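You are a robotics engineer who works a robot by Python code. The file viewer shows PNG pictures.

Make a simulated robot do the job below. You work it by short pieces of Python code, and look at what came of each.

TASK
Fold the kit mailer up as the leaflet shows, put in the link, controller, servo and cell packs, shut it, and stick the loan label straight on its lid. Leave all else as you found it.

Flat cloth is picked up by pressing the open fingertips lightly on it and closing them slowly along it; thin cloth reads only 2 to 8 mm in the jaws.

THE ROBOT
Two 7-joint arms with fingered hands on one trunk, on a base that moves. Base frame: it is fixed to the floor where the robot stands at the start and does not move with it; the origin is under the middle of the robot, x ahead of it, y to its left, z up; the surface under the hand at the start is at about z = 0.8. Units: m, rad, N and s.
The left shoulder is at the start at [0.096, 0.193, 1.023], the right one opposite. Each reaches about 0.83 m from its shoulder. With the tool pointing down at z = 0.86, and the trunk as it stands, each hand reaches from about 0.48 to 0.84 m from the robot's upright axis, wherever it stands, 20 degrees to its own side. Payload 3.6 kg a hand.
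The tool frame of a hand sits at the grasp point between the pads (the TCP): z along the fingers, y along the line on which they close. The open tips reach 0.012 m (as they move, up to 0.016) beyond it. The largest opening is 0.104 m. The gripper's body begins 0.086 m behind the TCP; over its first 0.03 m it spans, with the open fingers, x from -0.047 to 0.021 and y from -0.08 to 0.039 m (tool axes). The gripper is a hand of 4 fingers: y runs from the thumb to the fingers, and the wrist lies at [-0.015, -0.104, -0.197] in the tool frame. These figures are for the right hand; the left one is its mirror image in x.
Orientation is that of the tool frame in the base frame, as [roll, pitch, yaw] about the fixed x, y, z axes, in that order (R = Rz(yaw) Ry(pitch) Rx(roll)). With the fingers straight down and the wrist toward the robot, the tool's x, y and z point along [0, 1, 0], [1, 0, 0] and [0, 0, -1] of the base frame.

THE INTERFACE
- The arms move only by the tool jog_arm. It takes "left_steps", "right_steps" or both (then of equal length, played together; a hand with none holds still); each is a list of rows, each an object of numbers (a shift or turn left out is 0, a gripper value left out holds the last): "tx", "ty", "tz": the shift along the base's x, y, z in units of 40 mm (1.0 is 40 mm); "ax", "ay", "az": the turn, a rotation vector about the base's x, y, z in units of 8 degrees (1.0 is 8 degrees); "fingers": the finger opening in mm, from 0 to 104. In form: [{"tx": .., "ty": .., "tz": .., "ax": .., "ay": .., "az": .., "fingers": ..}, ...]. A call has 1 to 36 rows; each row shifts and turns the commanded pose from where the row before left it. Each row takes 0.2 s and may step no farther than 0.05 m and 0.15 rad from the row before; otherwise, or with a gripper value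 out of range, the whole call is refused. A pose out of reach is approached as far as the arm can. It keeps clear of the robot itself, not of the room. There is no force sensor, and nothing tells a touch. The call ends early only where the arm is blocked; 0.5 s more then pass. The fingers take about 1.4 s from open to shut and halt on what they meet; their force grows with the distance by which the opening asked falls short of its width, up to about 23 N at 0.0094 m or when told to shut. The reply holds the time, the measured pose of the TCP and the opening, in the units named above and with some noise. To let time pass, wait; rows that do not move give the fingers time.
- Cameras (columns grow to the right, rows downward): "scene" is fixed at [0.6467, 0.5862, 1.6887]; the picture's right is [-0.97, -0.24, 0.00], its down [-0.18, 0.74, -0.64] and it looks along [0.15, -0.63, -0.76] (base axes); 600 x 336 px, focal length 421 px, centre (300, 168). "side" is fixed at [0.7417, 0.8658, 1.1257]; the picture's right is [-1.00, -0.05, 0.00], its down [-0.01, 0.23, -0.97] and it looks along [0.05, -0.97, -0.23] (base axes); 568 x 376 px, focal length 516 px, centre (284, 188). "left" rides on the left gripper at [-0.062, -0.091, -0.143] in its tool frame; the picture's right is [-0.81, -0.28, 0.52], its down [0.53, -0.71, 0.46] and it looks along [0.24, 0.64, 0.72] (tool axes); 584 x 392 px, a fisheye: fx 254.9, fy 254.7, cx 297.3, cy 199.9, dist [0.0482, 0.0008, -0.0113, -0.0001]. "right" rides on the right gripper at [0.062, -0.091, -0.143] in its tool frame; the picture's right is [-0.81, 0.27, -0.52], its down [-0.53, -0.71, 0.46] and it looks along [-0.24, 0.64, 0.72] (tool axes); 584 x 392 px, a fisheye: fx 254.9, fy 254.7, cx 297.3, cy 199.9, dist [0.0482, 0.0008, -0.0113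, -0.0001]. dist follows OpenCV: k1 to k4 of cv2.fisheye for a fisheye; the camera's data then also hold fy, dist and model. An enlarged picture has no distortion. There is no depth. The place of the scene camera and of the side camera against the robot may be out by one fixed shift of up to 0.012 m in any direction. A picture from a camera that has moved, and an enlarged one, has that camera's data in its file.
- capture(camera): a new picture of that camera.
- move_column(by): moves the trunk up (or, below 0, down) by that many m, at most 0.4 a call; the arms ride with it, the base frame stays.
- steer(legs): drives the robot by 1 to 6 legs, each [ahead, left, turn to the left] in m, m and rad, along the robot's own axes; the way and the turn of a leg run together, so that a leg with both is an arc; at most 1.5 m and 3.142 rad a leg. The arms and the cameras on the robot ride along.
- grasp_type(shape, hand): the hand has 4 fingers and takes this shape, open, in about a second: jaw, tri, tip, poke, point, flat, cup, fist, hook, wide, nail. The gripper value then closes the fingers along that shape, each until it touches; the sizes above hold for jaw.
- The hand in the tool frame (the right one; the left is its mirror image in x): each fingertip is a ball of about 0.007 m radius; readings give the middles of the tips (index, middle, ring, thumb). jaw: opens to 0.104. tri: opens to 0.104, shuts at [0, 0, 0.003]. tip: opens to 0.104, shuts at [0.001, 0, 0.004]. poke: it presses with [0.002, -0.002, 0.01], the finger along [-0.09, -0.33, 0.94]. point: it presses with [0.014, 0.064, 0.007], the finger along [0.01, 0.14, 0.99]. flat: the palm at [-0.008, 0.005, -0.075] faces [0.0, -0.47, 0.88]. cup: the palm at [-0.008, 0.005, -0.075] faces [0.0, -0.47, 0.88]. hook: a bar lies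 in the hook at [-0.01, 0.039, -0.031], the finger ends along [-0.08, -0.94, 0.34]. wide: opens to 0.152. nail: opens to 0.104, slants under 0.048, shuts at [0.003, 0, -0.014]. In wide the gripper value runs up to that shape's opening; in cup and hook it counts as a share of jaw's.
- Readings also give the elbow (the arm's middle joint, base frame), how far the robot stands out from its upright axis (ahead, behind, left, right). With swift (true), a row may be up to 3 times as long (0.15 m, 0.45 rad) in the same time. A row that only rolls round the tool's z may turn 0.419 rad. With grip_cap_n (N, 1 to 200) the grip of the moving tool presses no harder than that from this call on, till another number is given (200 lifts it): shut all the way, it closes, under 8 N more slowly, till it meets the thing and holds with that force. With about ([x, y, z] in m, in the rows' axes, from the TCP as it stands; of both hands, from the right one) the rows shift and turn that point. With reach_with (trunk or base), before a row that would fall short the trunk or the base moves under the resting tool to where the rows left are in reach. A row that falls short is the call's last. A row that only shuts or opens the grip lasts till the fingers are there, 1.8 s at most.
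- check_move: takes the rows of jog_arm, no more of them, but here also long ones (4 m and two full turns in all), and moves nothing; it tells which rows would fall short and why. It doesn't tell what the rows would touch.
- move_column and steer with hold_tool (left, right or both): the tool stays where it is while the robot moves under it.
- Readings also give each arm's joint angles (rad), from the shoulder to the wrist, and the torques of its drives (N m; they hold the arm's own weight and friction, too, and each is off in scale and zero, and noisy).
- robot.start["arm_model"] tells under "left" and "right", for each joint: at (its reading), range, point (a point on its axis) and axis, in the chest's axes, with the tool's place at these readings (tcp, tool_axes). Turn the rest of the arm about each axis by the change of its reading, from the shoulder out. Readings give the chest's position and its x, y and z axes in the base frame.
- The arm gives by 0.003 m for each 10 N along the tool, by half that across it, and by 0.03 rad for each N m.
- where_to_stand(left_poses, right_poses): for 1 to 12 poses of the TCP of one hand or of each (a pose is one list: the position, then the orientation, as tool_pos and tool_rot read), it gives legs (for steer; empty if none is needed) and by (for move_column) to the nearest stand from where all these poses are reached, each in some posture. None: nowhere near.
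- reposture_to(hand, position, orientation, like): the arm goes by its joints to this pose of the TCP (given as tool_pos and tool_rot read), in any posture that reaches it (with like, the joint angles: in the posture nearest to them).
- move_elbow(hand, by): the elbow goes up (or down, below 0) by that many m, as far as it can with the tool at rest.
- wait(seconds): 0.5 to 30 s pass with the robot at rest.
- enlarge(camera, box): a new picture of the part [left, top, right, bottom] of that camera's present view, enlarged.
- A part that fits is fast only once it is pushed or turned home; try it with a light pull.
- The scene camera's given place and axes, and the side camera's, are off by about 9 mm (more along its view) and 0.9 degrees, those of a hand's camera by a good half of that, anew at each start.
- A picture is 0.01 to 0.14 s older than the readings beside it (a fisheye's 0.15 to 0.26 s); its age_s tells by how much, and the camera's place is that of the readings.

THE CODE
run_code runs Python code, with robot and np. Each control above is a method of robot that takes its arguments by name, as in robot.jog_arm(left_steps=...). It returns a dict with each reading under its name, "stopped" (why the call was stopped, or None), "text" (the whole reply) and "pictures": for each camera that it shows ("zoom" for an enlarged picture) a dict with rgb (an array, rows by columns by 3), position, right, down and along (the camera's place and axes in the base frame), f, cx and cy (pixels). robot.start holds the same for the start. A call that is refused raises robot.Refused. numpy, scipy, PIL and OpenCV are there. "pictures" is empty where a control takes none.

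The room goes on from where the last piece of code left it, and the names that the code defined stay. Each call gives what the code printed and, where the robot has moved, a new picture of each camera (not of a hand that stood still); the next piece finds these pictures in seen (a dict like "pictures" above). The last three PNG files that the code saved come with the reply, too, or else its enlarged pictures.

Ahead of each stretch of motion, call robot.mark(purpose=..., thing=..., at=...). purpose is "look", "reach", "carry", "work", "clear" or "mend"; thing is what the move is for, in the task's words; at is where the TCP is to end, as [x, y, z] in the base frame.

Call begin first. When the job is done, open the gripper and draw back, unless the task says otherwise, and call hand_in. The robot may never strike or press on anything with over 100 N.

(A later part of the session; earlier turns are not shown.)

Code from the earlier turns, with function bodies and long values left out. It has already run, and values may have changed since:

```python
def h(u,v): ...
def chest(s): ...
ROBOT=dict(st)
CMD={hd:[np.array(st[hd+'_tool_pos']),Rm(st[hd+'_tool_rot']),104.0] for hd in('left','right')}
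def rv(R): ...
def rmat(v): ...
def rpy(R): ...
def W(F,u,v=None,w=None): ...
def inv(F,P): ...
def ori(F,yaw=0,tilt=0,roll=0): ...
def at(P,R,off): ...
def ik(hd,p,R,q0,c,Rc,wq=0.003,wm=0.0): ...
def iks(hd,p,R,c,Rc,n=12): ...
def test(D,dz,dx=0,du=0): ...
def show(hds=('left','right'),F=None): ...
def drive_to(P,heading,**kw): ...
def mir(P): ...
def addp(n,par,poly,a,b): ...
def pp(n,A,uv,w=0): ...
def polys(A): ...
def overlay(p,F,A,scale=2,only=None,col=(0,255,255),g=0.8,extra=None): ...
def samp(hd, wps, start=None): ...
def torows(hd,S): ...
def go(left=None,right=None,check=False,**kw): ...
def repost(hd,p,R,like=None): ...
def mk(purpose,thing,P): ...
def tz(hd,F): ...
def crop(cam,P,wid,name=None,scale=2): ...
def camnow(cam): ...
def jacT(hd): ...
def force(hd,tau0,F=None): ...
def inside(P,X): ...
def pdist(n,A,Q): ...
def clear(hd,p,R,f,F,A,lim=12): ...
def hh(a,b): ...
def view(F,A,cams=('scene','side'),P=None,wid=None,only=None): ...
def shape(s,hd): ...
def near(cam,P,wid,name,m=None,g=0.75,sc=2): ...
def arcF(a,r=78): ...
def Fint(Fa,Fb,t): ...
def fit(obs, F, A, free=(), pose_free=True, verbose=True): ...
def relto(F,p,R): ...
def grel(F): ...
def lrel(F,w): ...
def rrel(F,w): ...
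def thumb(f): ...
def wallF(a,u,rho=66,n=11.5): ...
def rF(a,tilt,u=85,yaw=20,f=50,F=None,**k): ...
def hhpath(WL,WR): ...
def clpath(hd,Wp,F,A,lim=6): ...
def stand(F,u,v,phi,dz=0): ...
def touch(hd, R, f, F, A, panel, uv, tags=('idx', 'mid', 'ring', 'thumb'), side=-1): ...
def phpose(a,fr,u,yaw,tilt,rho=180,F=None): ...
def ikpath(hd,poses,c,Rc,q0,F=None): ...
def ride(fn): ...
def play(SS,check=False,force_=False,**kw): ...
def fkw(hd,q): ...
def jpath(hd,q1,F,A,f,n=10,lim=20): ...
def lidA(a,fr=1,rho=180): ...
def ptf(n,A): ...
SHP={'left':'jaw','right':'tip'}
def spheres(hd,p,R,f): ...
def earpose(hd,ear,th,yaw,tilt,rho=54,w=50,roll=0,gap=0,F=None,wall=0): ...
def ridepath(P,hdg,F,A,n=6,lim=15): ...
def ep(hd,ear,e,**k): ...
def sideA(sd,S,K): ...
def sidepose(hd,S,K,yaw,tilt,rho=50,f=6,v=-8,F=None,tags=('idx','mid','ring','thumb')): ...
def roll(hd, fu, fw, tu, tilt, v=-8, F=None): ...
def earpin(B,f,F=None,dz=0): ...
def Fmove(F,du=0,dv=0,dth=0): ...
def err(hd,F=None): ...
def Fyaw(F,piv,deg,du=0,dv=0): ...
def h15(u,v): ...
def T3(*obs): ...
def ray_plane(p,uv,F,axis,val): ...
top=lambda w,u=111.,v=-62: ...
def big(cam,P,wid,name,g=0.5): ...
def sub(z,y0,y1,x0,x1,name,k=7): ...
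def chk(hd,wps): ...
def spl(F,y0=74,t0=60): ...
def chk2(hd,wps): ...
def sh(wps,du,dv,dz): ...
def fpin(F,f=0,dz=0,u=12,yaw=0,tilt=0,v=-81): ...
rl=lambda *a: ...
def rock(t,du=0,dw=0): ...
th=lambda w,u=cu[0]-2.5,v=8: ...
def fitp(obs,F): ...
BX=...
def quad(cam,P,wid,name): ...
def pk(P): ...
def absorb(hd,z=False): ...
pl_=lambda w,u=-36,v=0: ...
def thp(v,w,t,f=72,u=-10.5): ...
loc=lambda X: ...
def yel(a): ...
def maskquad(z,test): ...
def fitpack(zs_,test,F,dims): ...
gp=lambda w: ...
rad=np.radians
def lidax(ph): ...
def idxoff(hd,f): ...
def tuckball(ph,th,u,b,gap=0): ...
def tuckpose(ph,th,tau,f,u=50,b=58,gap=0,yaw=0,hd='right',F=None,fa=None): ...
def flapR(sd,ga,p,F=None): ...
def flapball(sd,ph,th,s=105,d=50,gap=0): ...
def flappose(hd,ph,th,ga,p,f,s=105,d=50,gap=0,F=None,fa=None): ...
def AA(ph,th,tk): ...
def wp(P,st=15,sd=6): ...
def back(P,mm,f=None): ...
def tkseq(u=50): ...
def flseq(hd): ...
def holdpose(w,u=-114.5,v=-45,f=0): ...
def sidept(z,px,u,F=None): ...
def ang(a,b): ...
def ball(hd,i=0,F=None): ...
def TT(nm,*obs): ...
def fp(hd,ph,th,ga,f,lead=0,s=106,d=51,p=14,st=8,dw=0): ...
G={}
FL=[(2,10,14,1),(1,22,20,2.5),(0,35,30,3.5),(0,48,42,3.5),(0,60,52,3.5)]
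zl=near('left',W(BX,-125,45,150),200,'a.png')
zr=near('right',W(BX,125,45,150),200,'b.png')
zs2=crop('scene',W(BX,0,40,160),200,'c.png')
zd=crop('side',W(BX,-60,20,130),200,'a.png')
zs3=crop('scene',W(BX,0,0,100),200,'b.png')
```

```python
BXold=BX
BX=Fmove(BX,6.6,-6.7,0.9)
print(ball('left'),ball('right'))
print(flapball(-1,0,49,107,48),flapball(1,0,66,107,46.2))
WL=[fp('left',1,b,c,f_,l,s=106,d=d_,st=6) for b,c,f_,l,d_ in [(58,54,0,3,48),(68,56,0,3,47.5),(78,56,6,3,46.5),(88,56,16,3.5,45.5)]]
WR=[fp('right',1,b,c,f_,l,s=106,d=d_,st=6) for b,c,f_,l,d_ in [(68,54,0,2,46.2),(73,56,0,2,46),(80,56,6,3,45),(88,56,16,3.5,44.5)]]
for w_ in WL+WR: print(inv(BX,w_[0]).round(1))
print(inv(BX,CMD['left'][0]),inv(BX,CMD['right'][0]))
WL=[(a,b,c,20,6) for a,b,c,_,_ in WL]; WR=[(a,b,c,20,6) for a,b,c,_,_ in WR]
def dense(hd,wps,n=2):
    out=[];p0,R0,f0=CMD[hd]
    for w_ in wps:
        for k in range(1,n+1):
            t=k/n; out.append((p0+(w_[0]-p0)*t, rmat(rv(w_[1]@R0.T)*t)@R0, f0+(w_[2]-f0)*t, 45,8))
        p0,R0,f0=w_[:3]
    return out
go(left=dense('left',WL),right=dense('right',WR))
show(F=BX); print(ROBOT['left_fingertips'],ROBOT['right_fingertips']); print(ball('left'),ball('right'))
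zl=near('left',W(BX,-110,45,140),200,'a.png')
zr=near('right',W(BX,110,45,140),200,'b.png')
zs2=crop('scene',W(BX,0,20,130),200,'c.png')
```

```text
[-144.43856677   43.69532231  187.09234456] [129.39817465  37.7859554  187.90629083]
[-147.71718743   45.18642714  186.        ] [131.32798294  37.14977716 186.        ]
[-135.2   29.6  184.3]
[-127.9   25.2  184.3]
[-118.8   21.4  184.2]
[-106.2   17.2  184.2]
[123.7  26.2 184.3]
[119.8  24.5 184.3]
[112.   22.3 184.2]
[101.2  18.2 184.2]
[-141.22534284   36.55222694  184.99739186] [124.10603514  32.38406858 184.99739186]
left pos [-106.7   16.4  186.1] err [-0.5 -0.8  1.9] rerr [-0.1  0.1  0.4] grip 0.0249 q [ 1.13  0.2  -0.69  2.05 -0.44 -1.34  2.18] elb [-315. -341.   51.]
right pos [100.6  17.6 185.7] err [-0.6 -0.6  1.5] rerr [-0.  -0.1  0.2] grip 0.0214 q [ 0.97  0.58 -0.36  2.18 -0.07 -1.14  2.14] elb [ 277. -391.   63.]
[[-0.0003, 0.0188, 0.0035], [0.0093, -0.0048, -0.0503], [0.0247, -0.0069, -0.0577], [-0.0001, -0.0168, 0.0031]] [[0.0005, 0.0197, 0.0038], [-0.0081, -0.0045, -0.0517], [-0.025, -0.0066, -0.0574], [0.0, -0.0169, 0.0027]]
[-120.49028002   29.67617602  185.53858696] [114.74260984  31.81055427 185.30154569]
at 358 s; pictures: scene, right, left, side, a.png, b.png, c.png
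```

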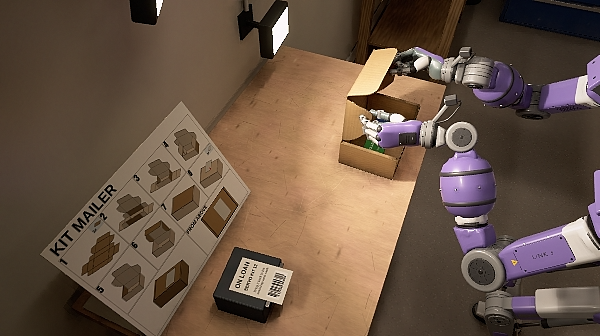

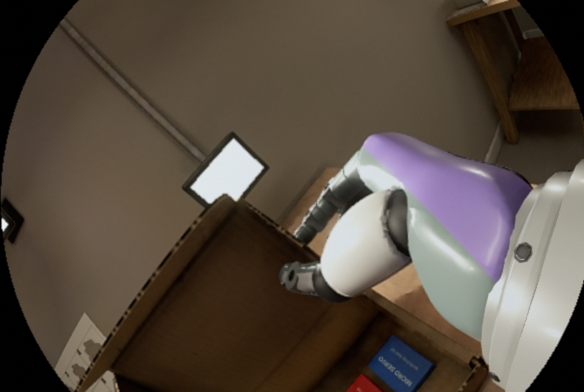

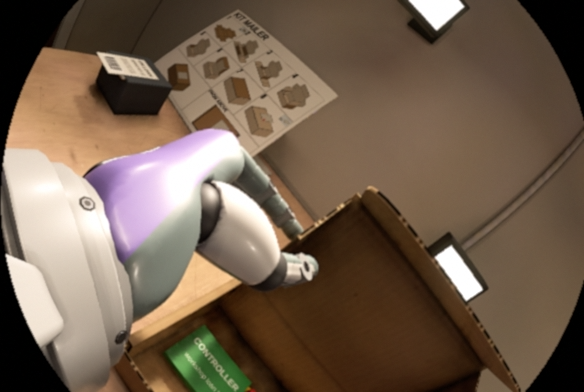

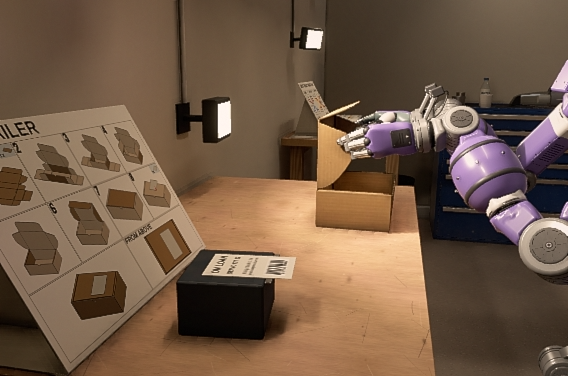

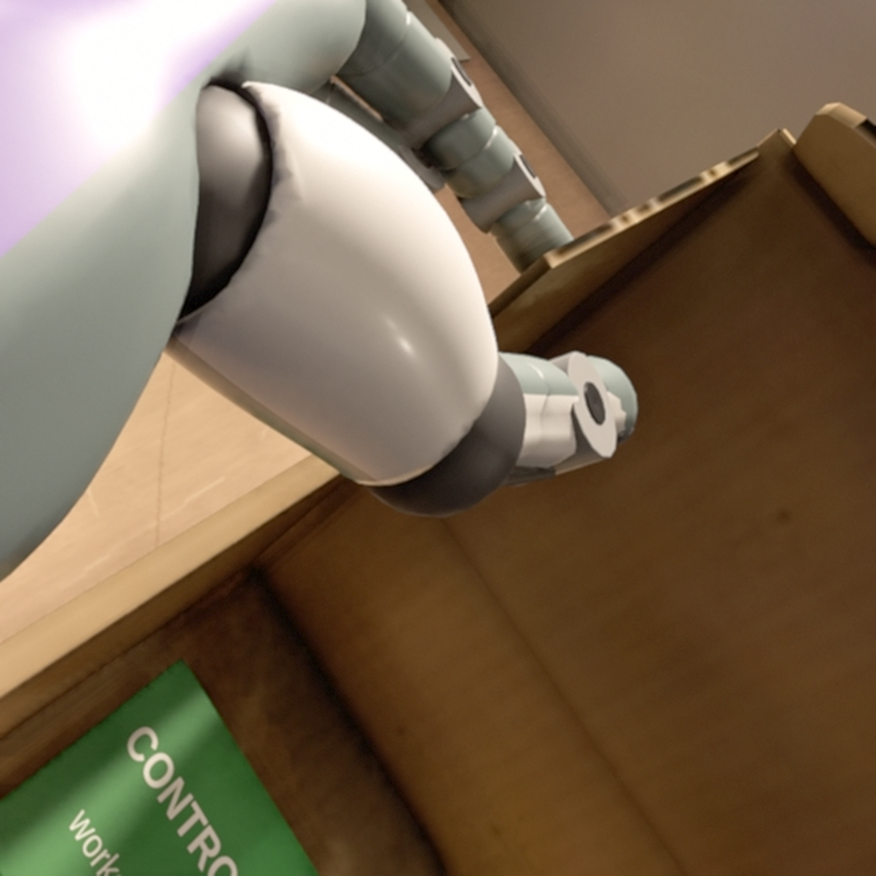

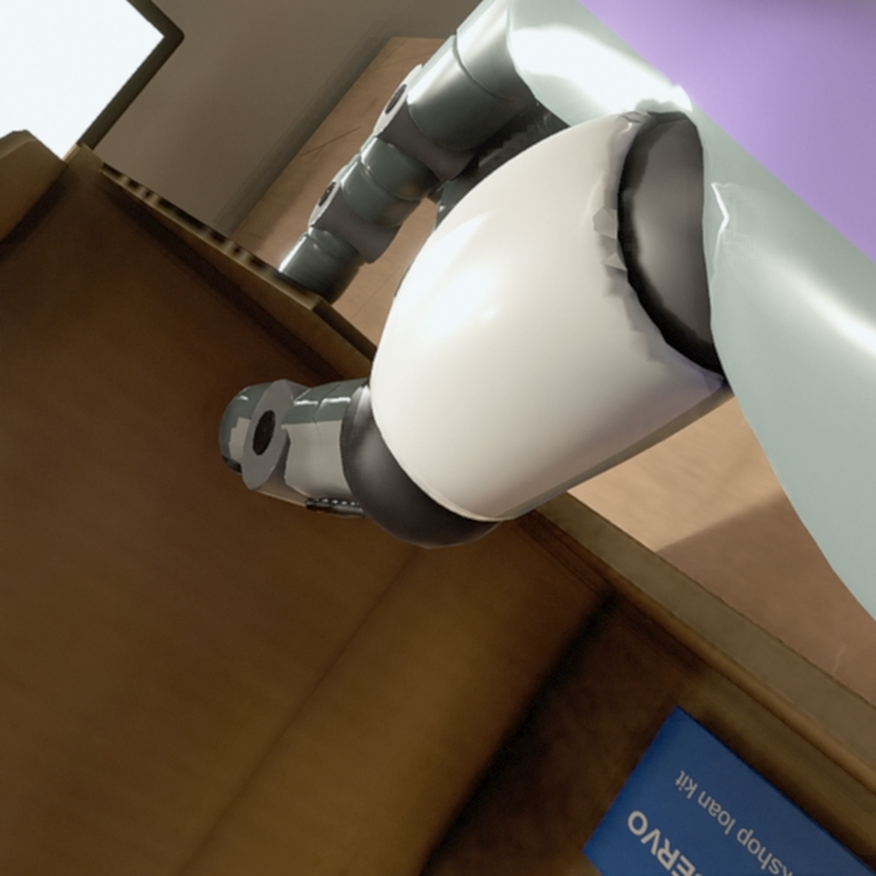

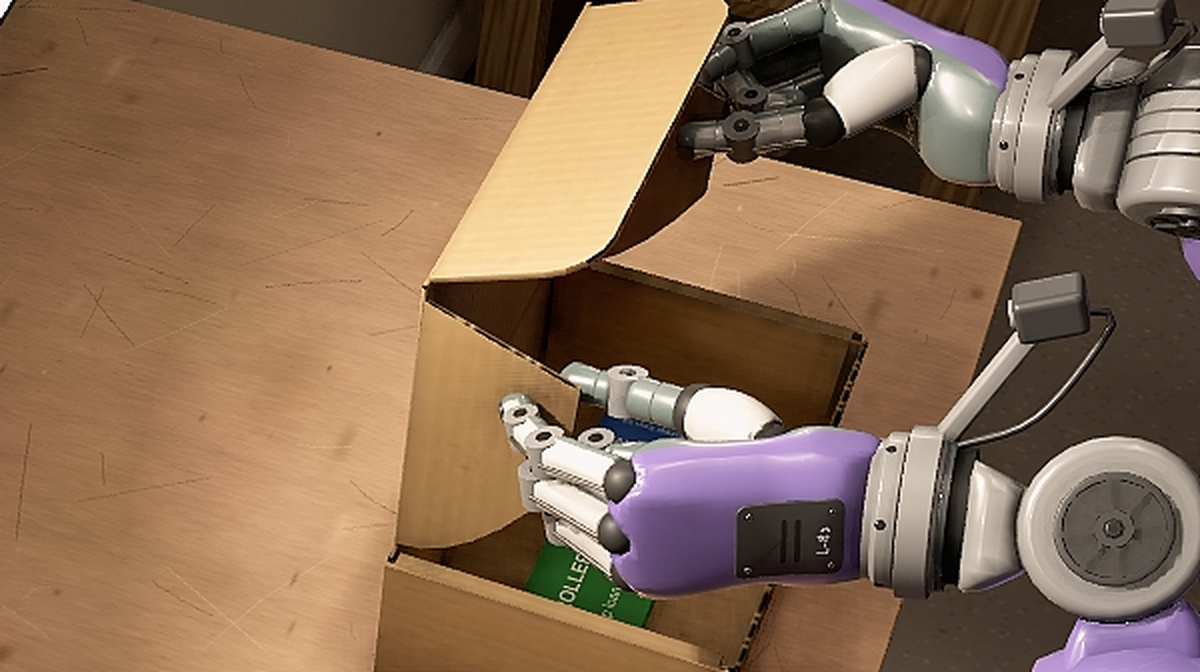

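```python
a=TT('crease L',(zs2,h(426,286)),(zl,h15(785,134)))
c_=TT('dL top',(zs2,h(579,389)),(zl,h15(551,259)))
b=TT('crease R',(zs2,h(590,2)),(zr,h15(80,150)))
for nm,z,px,w_ in [('creaseL',zl,(785,134),228),('dLroot',zl,(757,152),221.5),('dLtop',zl,(551,259),197.5),('creaseR',zr,(80,150),228),('dRroot',zr,(104,166),221.5),('dRtop',zr,(320,306),197.5),
   ('SLin',zl,(338,478),80),('SLin',zl,(0,697),80),('SLout',zl,(312,457),80),('SLout',zl,(0,648),80),('SRin',zr,(540,510),80),('SRin',zr,(876,765),80),('SRout',zr,(567,495),80),('SRout',zr,(876,715),80)]:
    print(nm,ray_plane(z,h15(*px),BX,2,w_).round(1))
for nm,px,w_ in [('creaseL',(426,286),227),('dLroot',(428,301),221),('dLtop',(579,389),197),('SLback',(388,563),79),('SRfront',(855,335),80),('dRlow',(709,191),145)]:
    print('scene',nm,ray_plane(zs2,h(*px),BX,2,w_).round(1))
```

```text
crease L [-108.2   74.7  228.8] [1. 1.]
dL top [-113.7    5.4  201. ] [0.6 0.6]
crease R [103.5  70.4 228.9] [0.4 0.4]
creaseL [-107.9   81.5  228. ]
dLroot [-108.6   76.2  221.5]
dLtop [-114.6   10.6  197.5]
creaseR [103.4  72.3 228. ]
dRroot [104.1  72.  221.5]
dRtop [106.5   2.6 197.5]
SLin [-112.8   51.5   80. ]
SLin [-115.6  -42.1   80. ]
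SLout [-121.5   48.3   80. ]
SLout [-123.2  -38.1   80. ]
SRin [107.5  43.9  80. ]
SRin [105.9 -44.8  80. ]
SRout [114.7  39.6  80. ]
SRout [113.1 -41.2  80. ]
scene creaseL [-107.6   74.8  227. ]
scene dLroot [-109.1   72.9  221. ]
scene dLtop [-108.6    6.5  197. ]
scene SLback [-121.    74.3   79. ]
scene SRfront [109.7 -81.3  80. ]
scene dRlow [103.8   0.7 145. ]
at 358 s; pictures: none, as the robot has not moved
```

```python
BX=Fyaw(BX,(-2.5,75.5),-1.2)
HG=np.array([-2.5,75.5,79.])
B0={hd:ball(hd) for hd in ('left','right')}; C0={hd:[CMD[hd][0].copy(),CMD[hd][1].copy(),CMD[hd][2]] for hd in B0}
print(B0)
def lowp(hd,dph,inw,f=None):
    sd=1 if hd=='right' else -1
    r=B0[hd]-HG; a=rad(dph)
    r2=np.array([r[0]-sd*inw, r[1]*np.cos(a)-r[2]*np.sin(a), r[1]*np.sin(a)+r[2]*np.cos(a)])
    f=C0[hd][2] if f is None else f
    return (C0[hd][0]+BX['M']@(r2-r)/1000-C0[hd][1][:,1]*(f-C0[hd][2])/2000,C0[hd][1],f,12,6)
for dph in (30,45,49,53):
    for hd in B0:
        P=lowp(hd,dph,5.5,24); print(dph,hd,inv(BX,P[0]).round(0),clear(hd,*P[:3],BX,AA(dph+1,93,66),12))
mk('work','lid',lowp('right',50,5.5,24)[0])
go(**{hd:[lowp(hd,0,3,20),lowp(hd,0.5,5.5,24),lowp(hd,3,5.8,24)]+[lowp(hd,a,5.8,24) for a in (7,12,17,22,27,32)] for hd in B0})
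show(F=BX); print(ball('left'),ball('right'))
zl=near('left',W(BX,-110,20,100),220,'a.png')
zd=crop('side',W(BX,-60,0,130),200,'b.png')
zs2=crop('scene',W(BX,0,0,120),200,'c.png')
```

```text
{'left': array([-119.50474104,   27.21522395,  185.53858696]), 'right': array([115.63185931,  34.27548005, 185.30154569])}
30 left [-96. -34. 146.] idx-dL:-5
30 right [ 94. -30. 149.] idx-dR:-8
45 left [-96. -48. 119.] idx-dL:-5
45 right [ 94. -45. 124.] thumb-tuck:7 idx-dR:-8
49 left [-96. -51. 111.] ring-F:10 thumb-tuck:8 ring-eFL:11 ring-SL:7 ring-TL:7 idx-dL:-5
49 right [ 94. -48. 117.] thumb-tuck:2 ring-SR:11 ring-TR:11 idx-dR:-8
53 left [-96. -53. 103.] ring-F:4 thumb-tuck:3 ring-eFL:5 ring-SL:2 ring-TL:3 ring-IL:10 idx-dL:-5
53 right [ 94. -50. 109.] ring-F:7 thumb-tuck:-3 ring-eFR:8 ring-SR:5 ring-TR:5 ring-IR:10 idx-dR:-8
left pos [-93.8 -35.4 143.6] err [2.  0.9 1.2] rerr [-0.  -0.   0.2] grip 0.0233 q [ 0.98  0.25 -0.79  2.17 -0.57 -1.37  2.27] elb [-318. -386.   23.]
right pos [ 91.6 -33.8 148.9] err [-1.7 -1.8  2.7] rerr [-0.2 -0.   0.2] grip 0.0248 q [ 0.76  0.6  -0.37  2.33 -0.21 -1.13  2.21] elb [ 289. -439.   45.]
[-105.9453482   -22.22268678  142.8623578 ] [104.01567879 -20.21940324 147.48194355]
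at 361 s; pictures: scene, right, left, side, a.png, b.png, c.png
```

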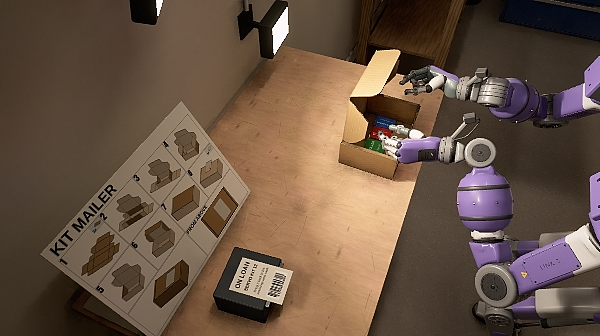

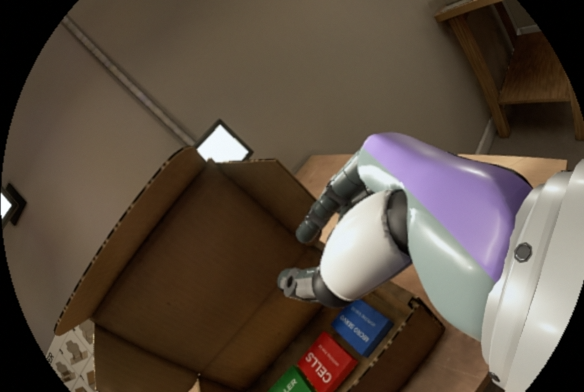

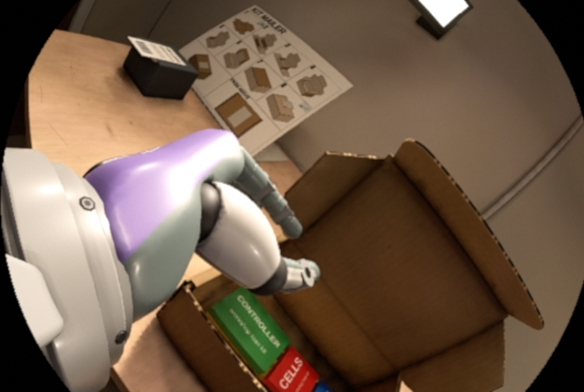

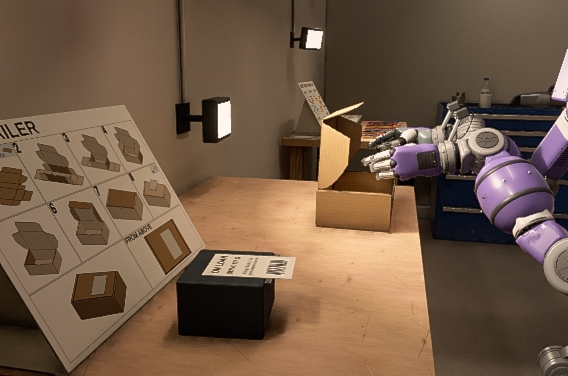

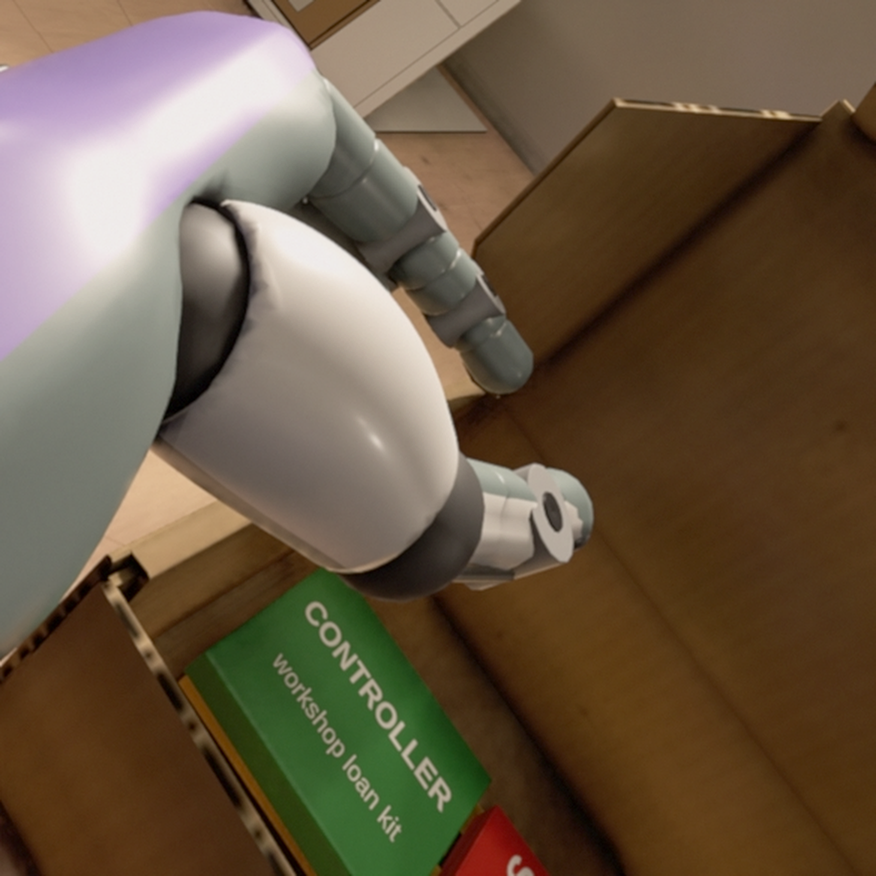

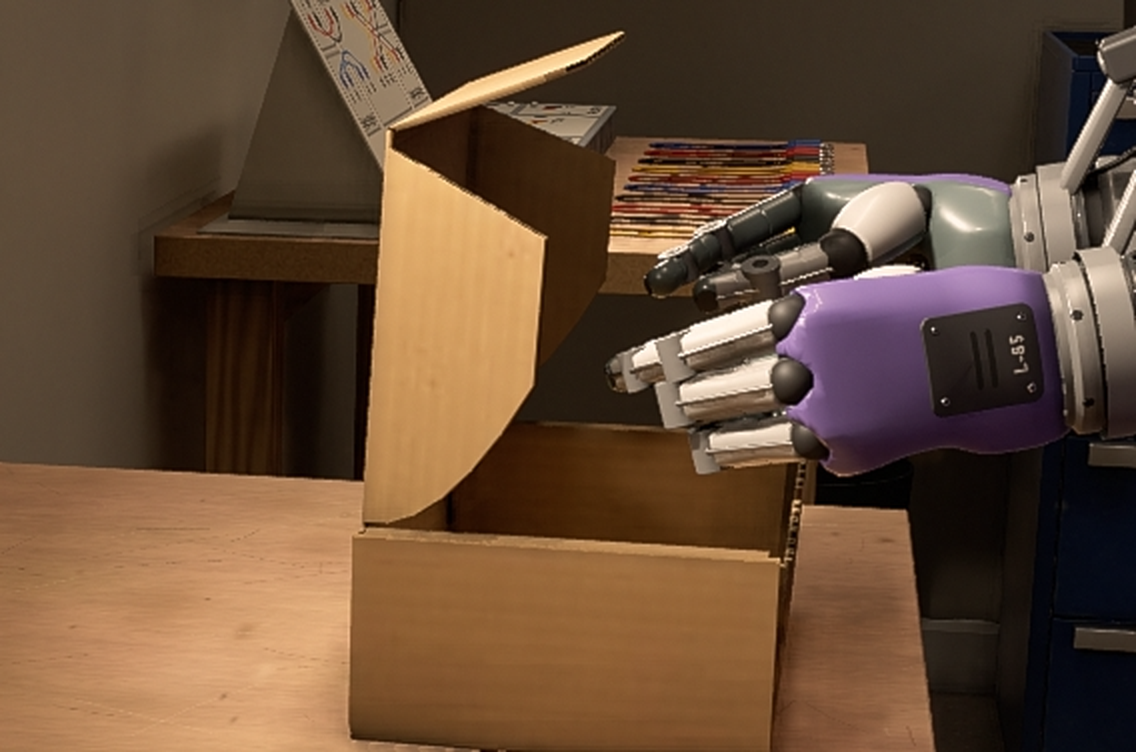

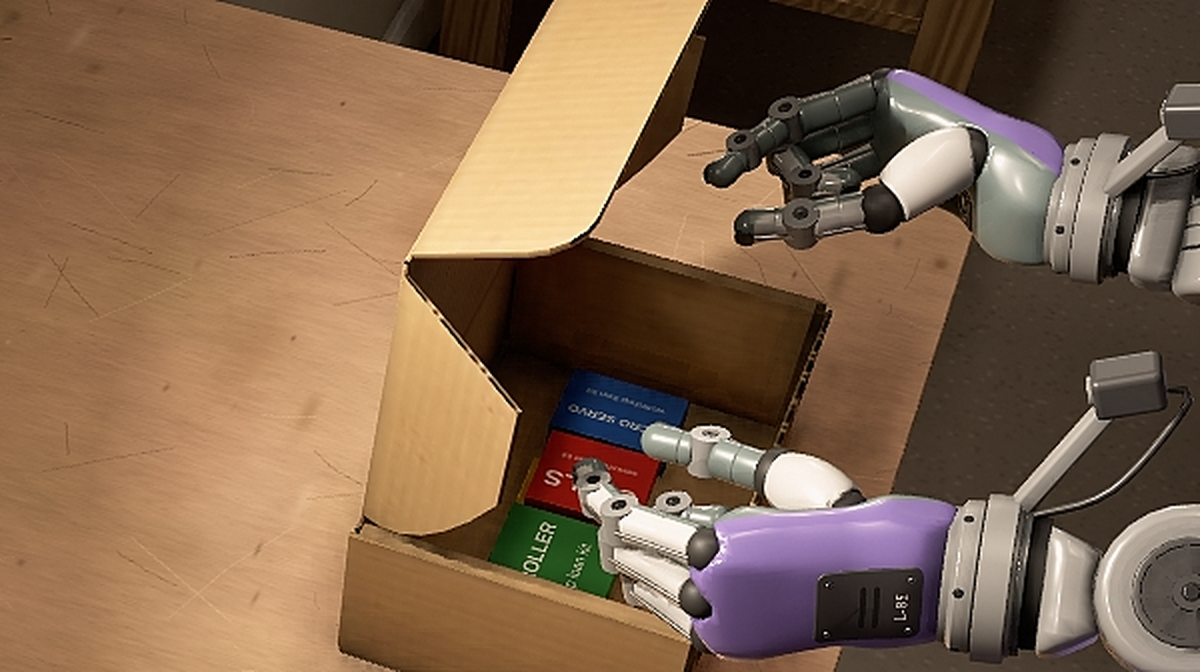

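```python
zr=near('right',W(BX,110,40,170),220,'a.png')
a=TT('crease L',(zs2,h(408,263)),(zd,h(389,130)),(zl,h15(843,102)))
c_=TT('dL top',(zs2,h(518,412)),(zd,h(545,237)),(zl,h15(615,102)))
TT('dL low',(zs2,h(503,496)),(zd,h(535,385)),(zl,h15(475,247)))
TT('dR top',(zs2,h(702,37)),(zd,h(614,160)))
TT('dR low',(zs2,h(682,129)),(zd,h(605,281)))
TT('SL back bottom',(zd,h(350,737)),(zs2,h(338,649)))
TT('SL back top',(zd,h(352,537)),(zs2,h(351,536)))
TT('tuck TL',(zd,h(585,62)),(zs2,h(598,223)))
print(ray_plane(zs2,h(820,303),BX,2,80),ray_plane(zs2,h(830,311),BX,2,77),ray_plane(zd,h(780,563),BX,0,-121))
```

```text
crease L [-107.9   65.1  227.4] [0.9 0.8 1.5]
dL top [-136.6    4.4  193.9] [0.6 0.4 0.9]
dL low [-134.6    5.6  141.6] [1.3 1.4 0.8]
dR top [136.1   6.  193.1] [0.6 0.6]
dR low [138.9   7.3 138.7] [0.1 0.1]
SL back bottom [-119.5   72.7   -1.4] [0.1 0.1]
SL back top [-120.6   72.8   76.5] [0.6 0.6]
tuck TL [-82.8  -2.4 251.2] [0.4 0.4]
[114.6 -79.   80. ] [114.6 -84.6  77. ] [-121.   -82.9   77.3]
at 361 s; pictures: a.png
```

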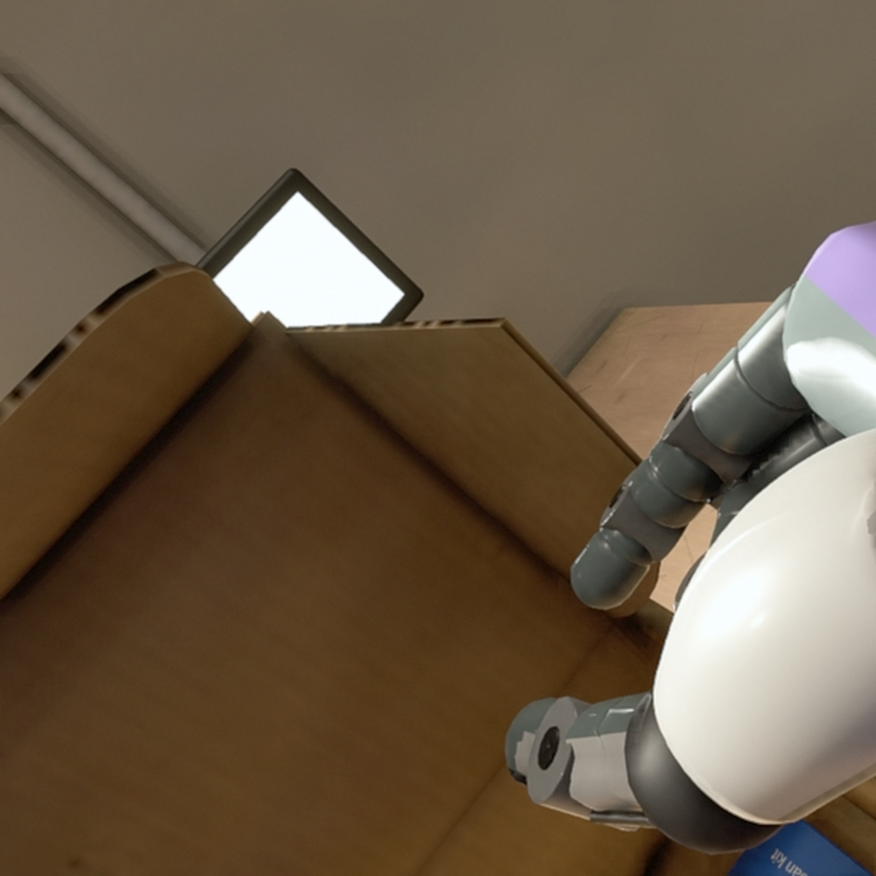

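```python
print(ray_plane(zr,h15(264,316),BX,2,228.5),ray_plane(zr,h15(503,322),BX,2,195))
BX=Fmove(BX,-0.7,-4,0); HG=np.array([0,76,78.])
def corner(hd,ph,th,a=52,d=44,si=104,st=114,gi=0,gt=0,lean=0,F=None,stp=12):
    F=F or BX; sd=1 if hd=='right' else -1
    sv,n=lidax(ph); U=np.array([sd,0,0.])
    I=HG+si*sv+(107.5-a)*U-(8.25+gi)*n
    T_=flapball(sd,ph,th,st,d,gt)
    y=(I-T_); L=np.linalg.norm(y); y/=L
    z=-sv-y*(-sv@y); z/=np.linalg.norm(z); x=np.cross(y,z)
    Rl=np.c_[x,y,z]@rmat(np.array([0,sd*rad(lean),0]))
    # jaw: index at (6sd, f/2+7, 4), thumb at (0,-f/2-8,3)
    f=np.sqrt(L*L-36)-15
    Rl=Rl@rmat(np.array([0,0,sd*np.arcsin(6/L)]))
    p=T_-Rl@np.array([0,-f/2-8,3.])
    return (W(F,*p),F['M']@Rl,f,stp,6)
SHP.update(left='jaw',right='jaw')
for lean in (0,-12,12):
  for ph,th,g in [(2.7,64,6),(2.7,93,0),(30,93,0),(58,93,0)]:
    P=corner('right',ph,th,gi=g,gt=g,lean=lean); Q=corner('left',ph,th,gi=g,gt=g,lean=lean)
    print(lean,ph,th,inv(BX,P[0]).round(0),round(P[2]),(BX['M'].T@P[1][:,2]).round(2),clear('right',*P[:3],BX,AA(ph,th,66),10),'|',hh(Q[:3],P[:3]))
SHP.update(left='tip',right='tip')
```

```text
[101.3  52.9 228.5] [131.9   2.2 195. ]
0 2.7 64 [ 98.  64. 190.] 82 [ 0.09 -0.   -1.  ] idx-lid:1 idx-tuck:1 thumb-dR:1 | idx/idx:92
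0 2.7 93 [ 86.  55. 189.] 64 [ 0.09 -0.04 -0.99] idx-lid:-3 mid-lid:9 idx-tuck:1 thumb-tuck:-9 thumb-dR:-5 | idx/idx:81
0 30 93 [ 86.   7. 167.] 64 [ 0.09  0.42 -0.9 ] idx-lid:-3 mid-lid:10 idx-tuck:2 thumb-tuck:-9 thumb-dR:-5 | idx/idx:81
0 58 93 [ 86. -27. 124.] 64 [ 0.09  0.8  -0.6 ] idx-lid:-2 idx-tuck:2 thumb-tuck:-9 thumb-dR:-5 | idx/idx:81
-12 2.7 64 [ 98.  64. 190.] 82 [ 0.19  0.18 -0.97] idx-lid:-7 idx-tuck:-7 thumb-tuck:4 thumb-dR:-2 | idx/idx:84
-12 2.7 93 [ 86.  55. 190.] 64 [ 0.23  0.12 -0.97] idx-lid:-6 mid-lid:9 idx-tuck:-6 thumb-tuck:-12 thumb-dR:-6 | idx/idx:59
-12 30 93 [ 86.   6. 168.] 64 [ 0.23  0.55 -0.8 ] idx-lid:-6 mid-lid:10 idx-tuck:-6 thumb-tuck:-12 thumb-dR:-6 | idx/idx:59
-12 58 93 [ 86. -28. 124.] 64 [ 0.23  0.86 -0.45] idx-lid:-5 idx-tuck:-5 thumb-tuck:-13 thumb-dR:-6 | idx/idx:59
12 2.7 64 [ 99.  65. 189.] 82 [-0.01 -0.18 -0.98] idx-lid:2 idx-tuck:9 thumb-dR:2 | idx/idx:94
12 2.7 93 [ 86.  56. 188.] 64 [-0.05 -0.19 -0.98] idx-lid:-3 mid-lid:8 idx-tuck:8 thumb-tuck:-1 thumb-dR:-3 | idx/idx:92
12 30 93 [ 86.   7. 167.] 64 [-0.05  0.28 -0.96] idx-lid:-3 mid-lid:9 idx-tuck:8 thumb-tuck:-1 thumb-dR:-3 | idx/idx:92
12 58 93 [ 86. -26. 124.] 64 [-0.05  0.7  -0.72] idx-lid:-2 mid-lid:10 idx-tuck:9 thumb-tuck:-1 thumb-dR:-3 | idx/idx:92
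at 361 s; pictures: none, as the robot has not moved
```

```python
SHP.update(left='jaw',right='jaw')
for a_ in (45,62):
 for si,st in ((118,110),(126,108),(132,104)):
  for lean in (0,8,14):
    P=corner('right',2.7,94,a=a_,si=si,st=st,lean=lean); P2_=corner('right',54,94,a=a_,si=si,st=st,lean=lean)
    print(a_,si,st,lean,round(P[2]),(BX['M'].T@P[1][:,2]).round(2),clear('right',*P2_[:3],BX,AA(54,94,66),9))
SHP.update(left='tip',right='tip')
```

```text
45 118 110 0 58 [-0.08  0.13 -0.99] idx-lid:-2 idx-tuck:-2 thumb-tuck:-0 thumb-dR:-3
45 118 110 8 58 [-0.18  0.03 -0.98] idx-lid:-2 idx-tuck:1 thumb-tuck:5 thumb-dR:-3
45 118 110 14 58 [-0.25 -0.04 -0.97] idx-lid:-2 idx-tuck:3 thumb-dR:-3
45 126 108 0 60 [-0.17  0.22 -0.96] idx-lid:-4 idx-tuck:-4 thumb-tuck:6 thumb-dR:-3
45 126 108 8 60 [-0.26  0.12 -0.96] idx-lid:-2 idx-tuck:-2 thumb-dR:-3
45 126 108 14 60 [-0.34  0.05 -0.94] idx-lid:-2 idx-tuck:-0 thumb-dR:-3
45 132 104 0 63 [-0.25  0.3  -0.92] idx-lid:-5 idx-tuck:-4 thumb-dR:-3
45 132 104 8 63 [-0.35  0.21 -0.92] idx-lid:-4 idx-tuck:-3 thumb-dR:-3
45 132 104 14 63 [-0.42  0.13 -0.9 ] idx-lid:-3 idx-tuck:-2 thumb-dR:-3
62 118 110 0 71 [-0.07  0.1  -0.99] idx-lid:-4 idx-tuck:-3 thumb-tuck:-4 thumb-dR:-4
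62 118 110 8 71 [-0.16 -0.01 -0.99] idx-lid:-2 idx-tuck:-0 thumb-tuck:1 thumb-dR:-4
62 118 110 14 71 [-0.22 -0.09 -0.97] idx-lid:-2 idx-tuck:2 thumb-tuck:4 thumb-dR:-3
62 126 108 0 72 [-0.16  0.17 -0.97] idx-lid:-5 idx-tuck:-4 thumb-tuck:0 thumb-dR:-3
62 126 108 8 72 [-0.25  0.06 -0.97] idx-lid:-3 idx-tuck:-2 thumb-tuck:5 thumb-dR:-3
62 126 108 14 72 [-0.31 -0.02 -0.95] idx-lid:-2 idx-tuck:-1 thumb-tuck:9 thumb-dR:-3
62 132 104 0 75 [-0.25  0.24 -0.94] idx-lid:-5 idx-tuck:-5 thumb-tuck:6 thumb-dR:-3
62 132 104 8 75 [-0.33  0.13 -0.94] idx-lid:-4 idx-tuck:-3 thumb-dR:-3
62 132 104 14 75 [-0.39  0.04 -0.92] idx-lid:-3 idx-tuck:-2 thumb-dR:-3
at 361 s; pictures: none, as the robot has not moved
```

```python
def cg(hd,ph,th,gi=0,gt=0,stp=12,d=44,a=45,si=122,st=109): return corner(hd,ph,th,a=a,d=d,si=si,st=st,gi=gi,gt=gt,lean=13,stp=stp)
PRE={};SEQ={}
for hd,sd in (('left',-1),('right',1)):
    g=cg(hd,2.7,64,7,7)
    R0=CMD[hd][1]; Rg=g[1]; Rr=lambda t: rmat(rv(Rg@R0.T)*t)@R0
    print(hd,np.degrees(np.linalg.norm(rv(Rg@R0.T))),g[2])
    pre=back(g,72,90)
    PRE[hd]=[(W(BX,sd*150,-62,185),Rr(0.2),40,35,8),(W(BX,sd*180,-15,255),Rr(0.6),70,40,8),(W(BX,sd*160,45,275),Rr(0.92),90,40,8),wp(pre,30,8)]
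    SEQ[hd]=[g]+[cg(hd,2.7,t) for t in (68,80,94)]+[cg(hd,p_,94) for p_ in (15,30,45,58)]
    clpath(hd,PRE[hd],BX,AA(2.7,64,66),10)
    print(chk2(hd,PRE[hd]+SEQ[hd]))
    c,Rc=chest(ROBOT); ikpath(hd,[(w_[0],w_[1]) for w_ in PRE[hd]+SEQ[hd]],c,Rc,ROBOT[hd+'_joint angles'])
```

```text
left 119.5037577246476 77.36316257206421
39 every row is in reach
    0.1 [ 1.01  0.65 -0.59  2.41 -0.01 -1.17  1.94] [-437. -399.   73.]
    0.1 [ 1.45  0.71 -0.39  1.91  1.2  -1.11  0.65] [-458. -326.  162.]
    0.1 [ 1.98  0.41 -0.64  1.11  1.48 -1.47 -0.22] [-376. -236.  272.]
    0.1 [ 2.14  0.23 -0.79  0.74  1.52 -1.47 -0.47] [-318. -219.  317.]
    0.0 [ 1.98  0.29 -0.86  0.92  1.54 -1.34 -0.42] [-334. -223.  268.]
    0.0 [ 1.96  0.34 -0.9   1.03  1.55 -1.29 -0.32] [-348. -228.  262.]
    0.0 [ 1.95  0.39 -0.93  1.17  1.49 -1.21 -0.14] [-362. -233.  256.]
    0.0 [ 1.93  0.43 -0.97  1.3   1.38 -1.15  0.07] [-374. -238.  252.]
    0.0 [ 1.81  0.56 -0.96  1.63  1.18 -1.    0.19] [-412. -263.  222.]
    0.0 [ 1.61  0.66 -0.92  1.93  0.83 -0.85  0.29] [-438. -297.  180.]
    0.0 [ 1.33  0.68 -0.83  2.09  0.44 -0.69  0.31] [-444. -340.  126.]
    0.0 [ 1.06  0.64 -0.73  2.12  0.12 -0.46  0.24] [-432. -389.   75.]
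right 117.63122785431167 77.36316257206421
39 every row is in reach
    0.1 [ 0.51  1.08  0.02  2.36  0.35 -0.7   1.95] [ 401. -489.  149.]
    0.3 [-0.46  1.81  1.1   1.72  2.39 -0.53 -0.08] [ 421. -417.  338.]
    0.1 [-0.66  2.34  1.41  0.94  2.45 -1.23 -0.65] [ 326. -286.  371.]
    1.0 [-0.74  2.57  1.54  0.67  2.32 -1.38 -0.77] [ 265. -244.  368.]
    0.1 [-0.84  2.48  1.49  0.9   2.33 -1.18 -0.75] [ 289. -252.  338.]
    0.1 [-0.82  2.42  1.46  1.02  2.33 -1.09 -0.68] [ 303. -261.  340.]
    0.0 [-0.78  2.37  1.4   1.17  2.29 -0.96 -0.53] [ 318. -274.  346.]
    0.0 [-0.72  2.32  1.32  1.31  2.21 -0.81 -0.33] [ 331. -286.  354.]
    0.0 [-0.64  2.15  1.19  1.64  2.04 -0.5  -0.26] [ 367. -325.  355.]
    0.2 [-0.63  2.    1.08  1.92  1.35 -0.19  0.21] [ 396. -362.  339.]
    0.4 [-1.12  1.86  1.46  2.08 -0.19 -0.19  1.36] [ 414. -393.  280.]
    0.1 [-0.86  1.91  0.92  2.11 -1.23 -0.56  2.2 ] [ 410. -383.  298.]
at 361 s; pictures: scene, side
```

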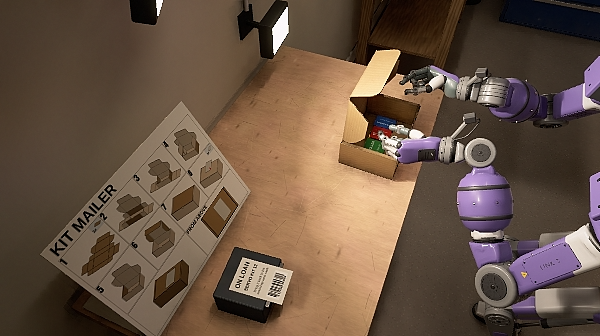

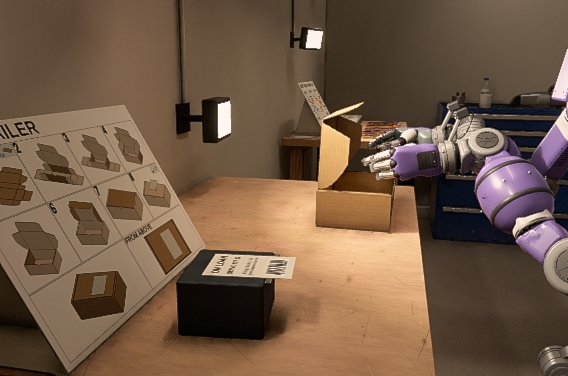

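```python
absorb('left',z=True); absorb('right',z=True)
mk('mend','lid',SEQ['right'][0][0])
go(left=PRE['left'],right=PRE['right'])
shape('jaw','left'); shape('jaw','right'); SHP.update(left='jaw',right='jaw')
for hd in SEQ: clpath(hd,[wp(back(SEQ[hd][0],30,86),15),SEQ[hd][0]],BX,AA(2.7,64,66),4)
show(F=BX)
zd=crop('side',W(BX,0,40,200),200,'a.png')
zs2=crop('scene',W(BX,0,50,220),220,'b.png')
```

```text
left 5 idx-lid:3 thumb-dL:3
  right 5 idx-lid:3 thumb-dR:3
left pos [-121.8   68.2  265.9] err [-1.5 -1.9  0.7] rerr [ 0.  -0.1  0. ] grip 0.1028 q [ 2.19  0.29 -1.    0.76  1.72 -1.39 -0.47] elb [-333. -221.  329.]
right pos [122.7  70.3 263.5] err [ 2.4  0.3 -1.7] rerr [-0.1 -0.3  0.1] grip 0.1019 q [ 2.16  0.49 -0.81  0.67  1.64 -1.6  -0.68] elb [ 249. -228.  324.]
at 366 s; pictures: scene, right, left, side, a.png, b.png
```

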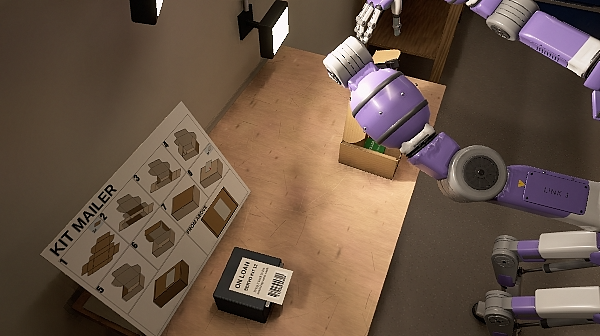

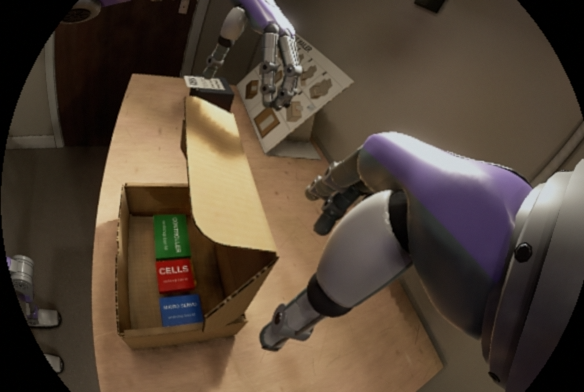

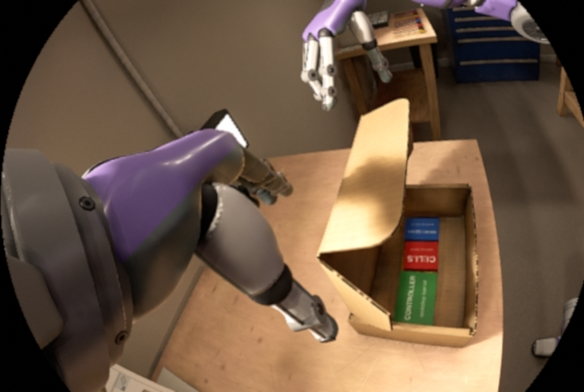

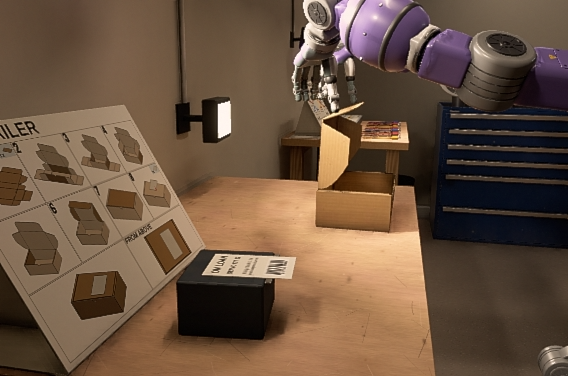

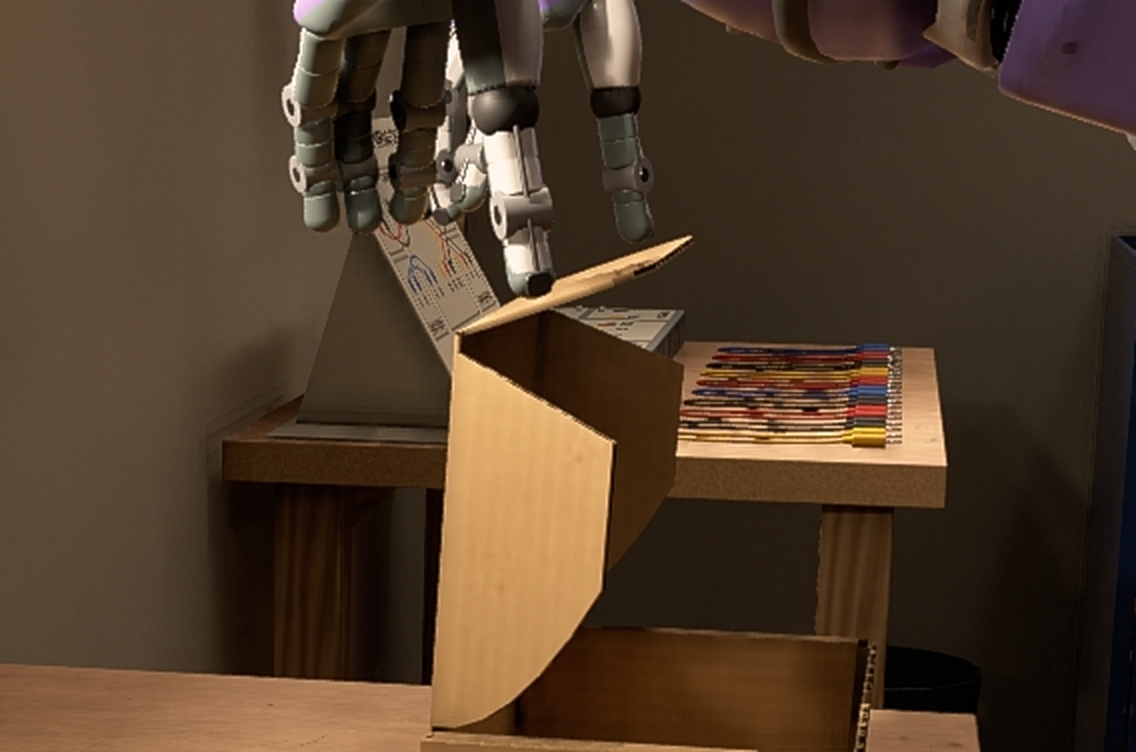

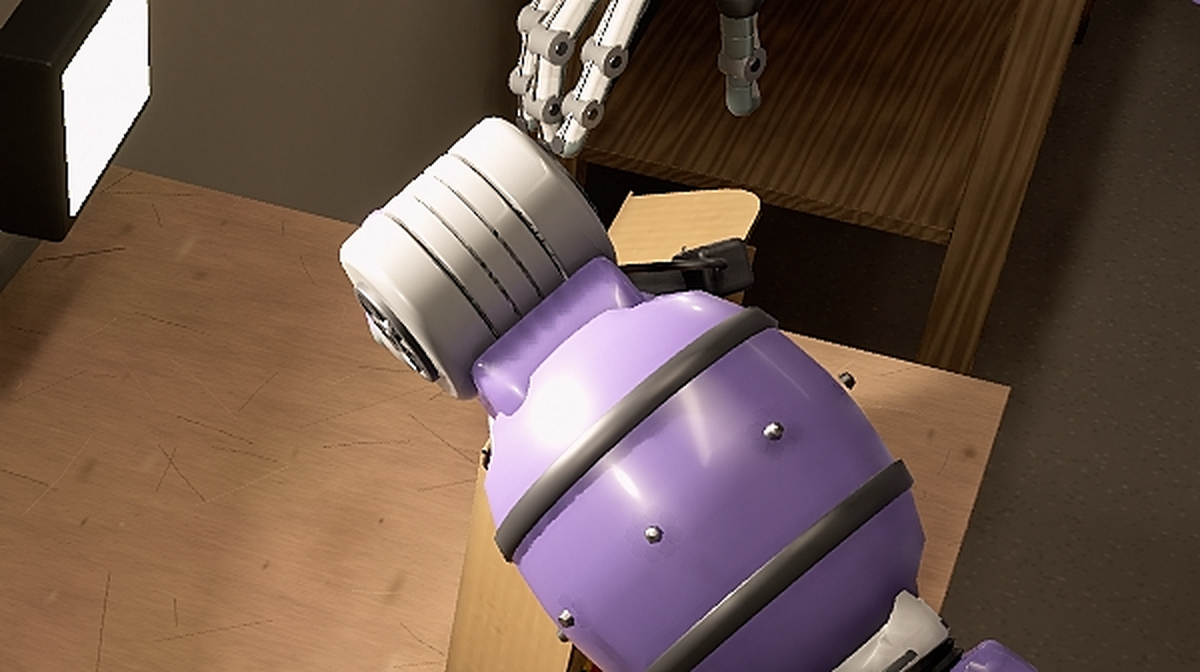

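```python
absorb('left',z=True); absorb('right',z=True)
go(**{hd:[wp(back(SEQ[hd][0],36,90),18),SEQ[hd][0]] for hd in SEQ})
show(F=BX)
go(**{hd:dense(hd,[cg(hd,2.7,66,1,0),cg(hd,2.7,80,0,-1.5),cg(hd,2.7,93,0,-3)],2) for hd in SEQ})
show(F=BX)
for hd in SEQ: print(hd,ROBOT[hd+'_fingertips'],ball(hd).round(1),ball(hd,3).round(1))
zl=near('left',W(BX,-105,30,140),220,'a.png')
zr=near('right',W(BX,105,30,140),220,'b.png')
zd=crop('side',W(BX,-60,20,140),200,'c.png')
```

```text
left pos [-103.2   65.4  193.5] err [ 0.2  0.7 -1.9] rerr [ 0.  -0.1  0. ] grip 0.0806 q [ 2.04  0.33 -1.03  0.92  1.69 -1.26 -0.43] elb [-342. -225.  281.]
right pos [101.7  63.3 196. ] err [-1.8 -1.5  0.6] rerr [-0.1 -0.3  0.1] grip 0.0776 q [ 1.96  0.57 -0.83  0.92  1.68 -1.45 -0.61] elb [ 271. -237.  270.]
left pos [-90.9  55.9 195.2] err [-1.7  1.1  0.3] rerr [ 0.3  0.  -0.2] grip 0.0587 q [ 2.    0.48 -1.12  1.31  1.47 -1.04  0.11] elb [-386. -242.  270.]
right pos [ 87.2  53.  194.8] err [-2.1 -1.9 -0.1] rerr [-0.2 -0.1 -0.2] grip 0.0562 q [ 1.84  0.72 -0.82  1.34  1.52 -1.23 -0.12] elb [ 311. -267.  243.]
left [[-0.0063, 0.0361, 0.004], [0.0106, 0.036, 0.0039], [0.0263, 0.0359, 0.0006], [0.001, -0.0395, 0.0026]] [-63.2  79.7 199.9] [-114.9   26.2  184.5]
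right [[0.0062, 0.0361, 0.0054], [-0.0113, 0.0374, 0.0043], [-0.0275, 0.0392, 0.0001], [-0.0023, -0.0328, 0.0032]] [ 59.3  77.1 197.9] [107.8  29.1 184.9]
at 370 s; pictures: scene, right, left, side, a.png, b.png, c.png
```

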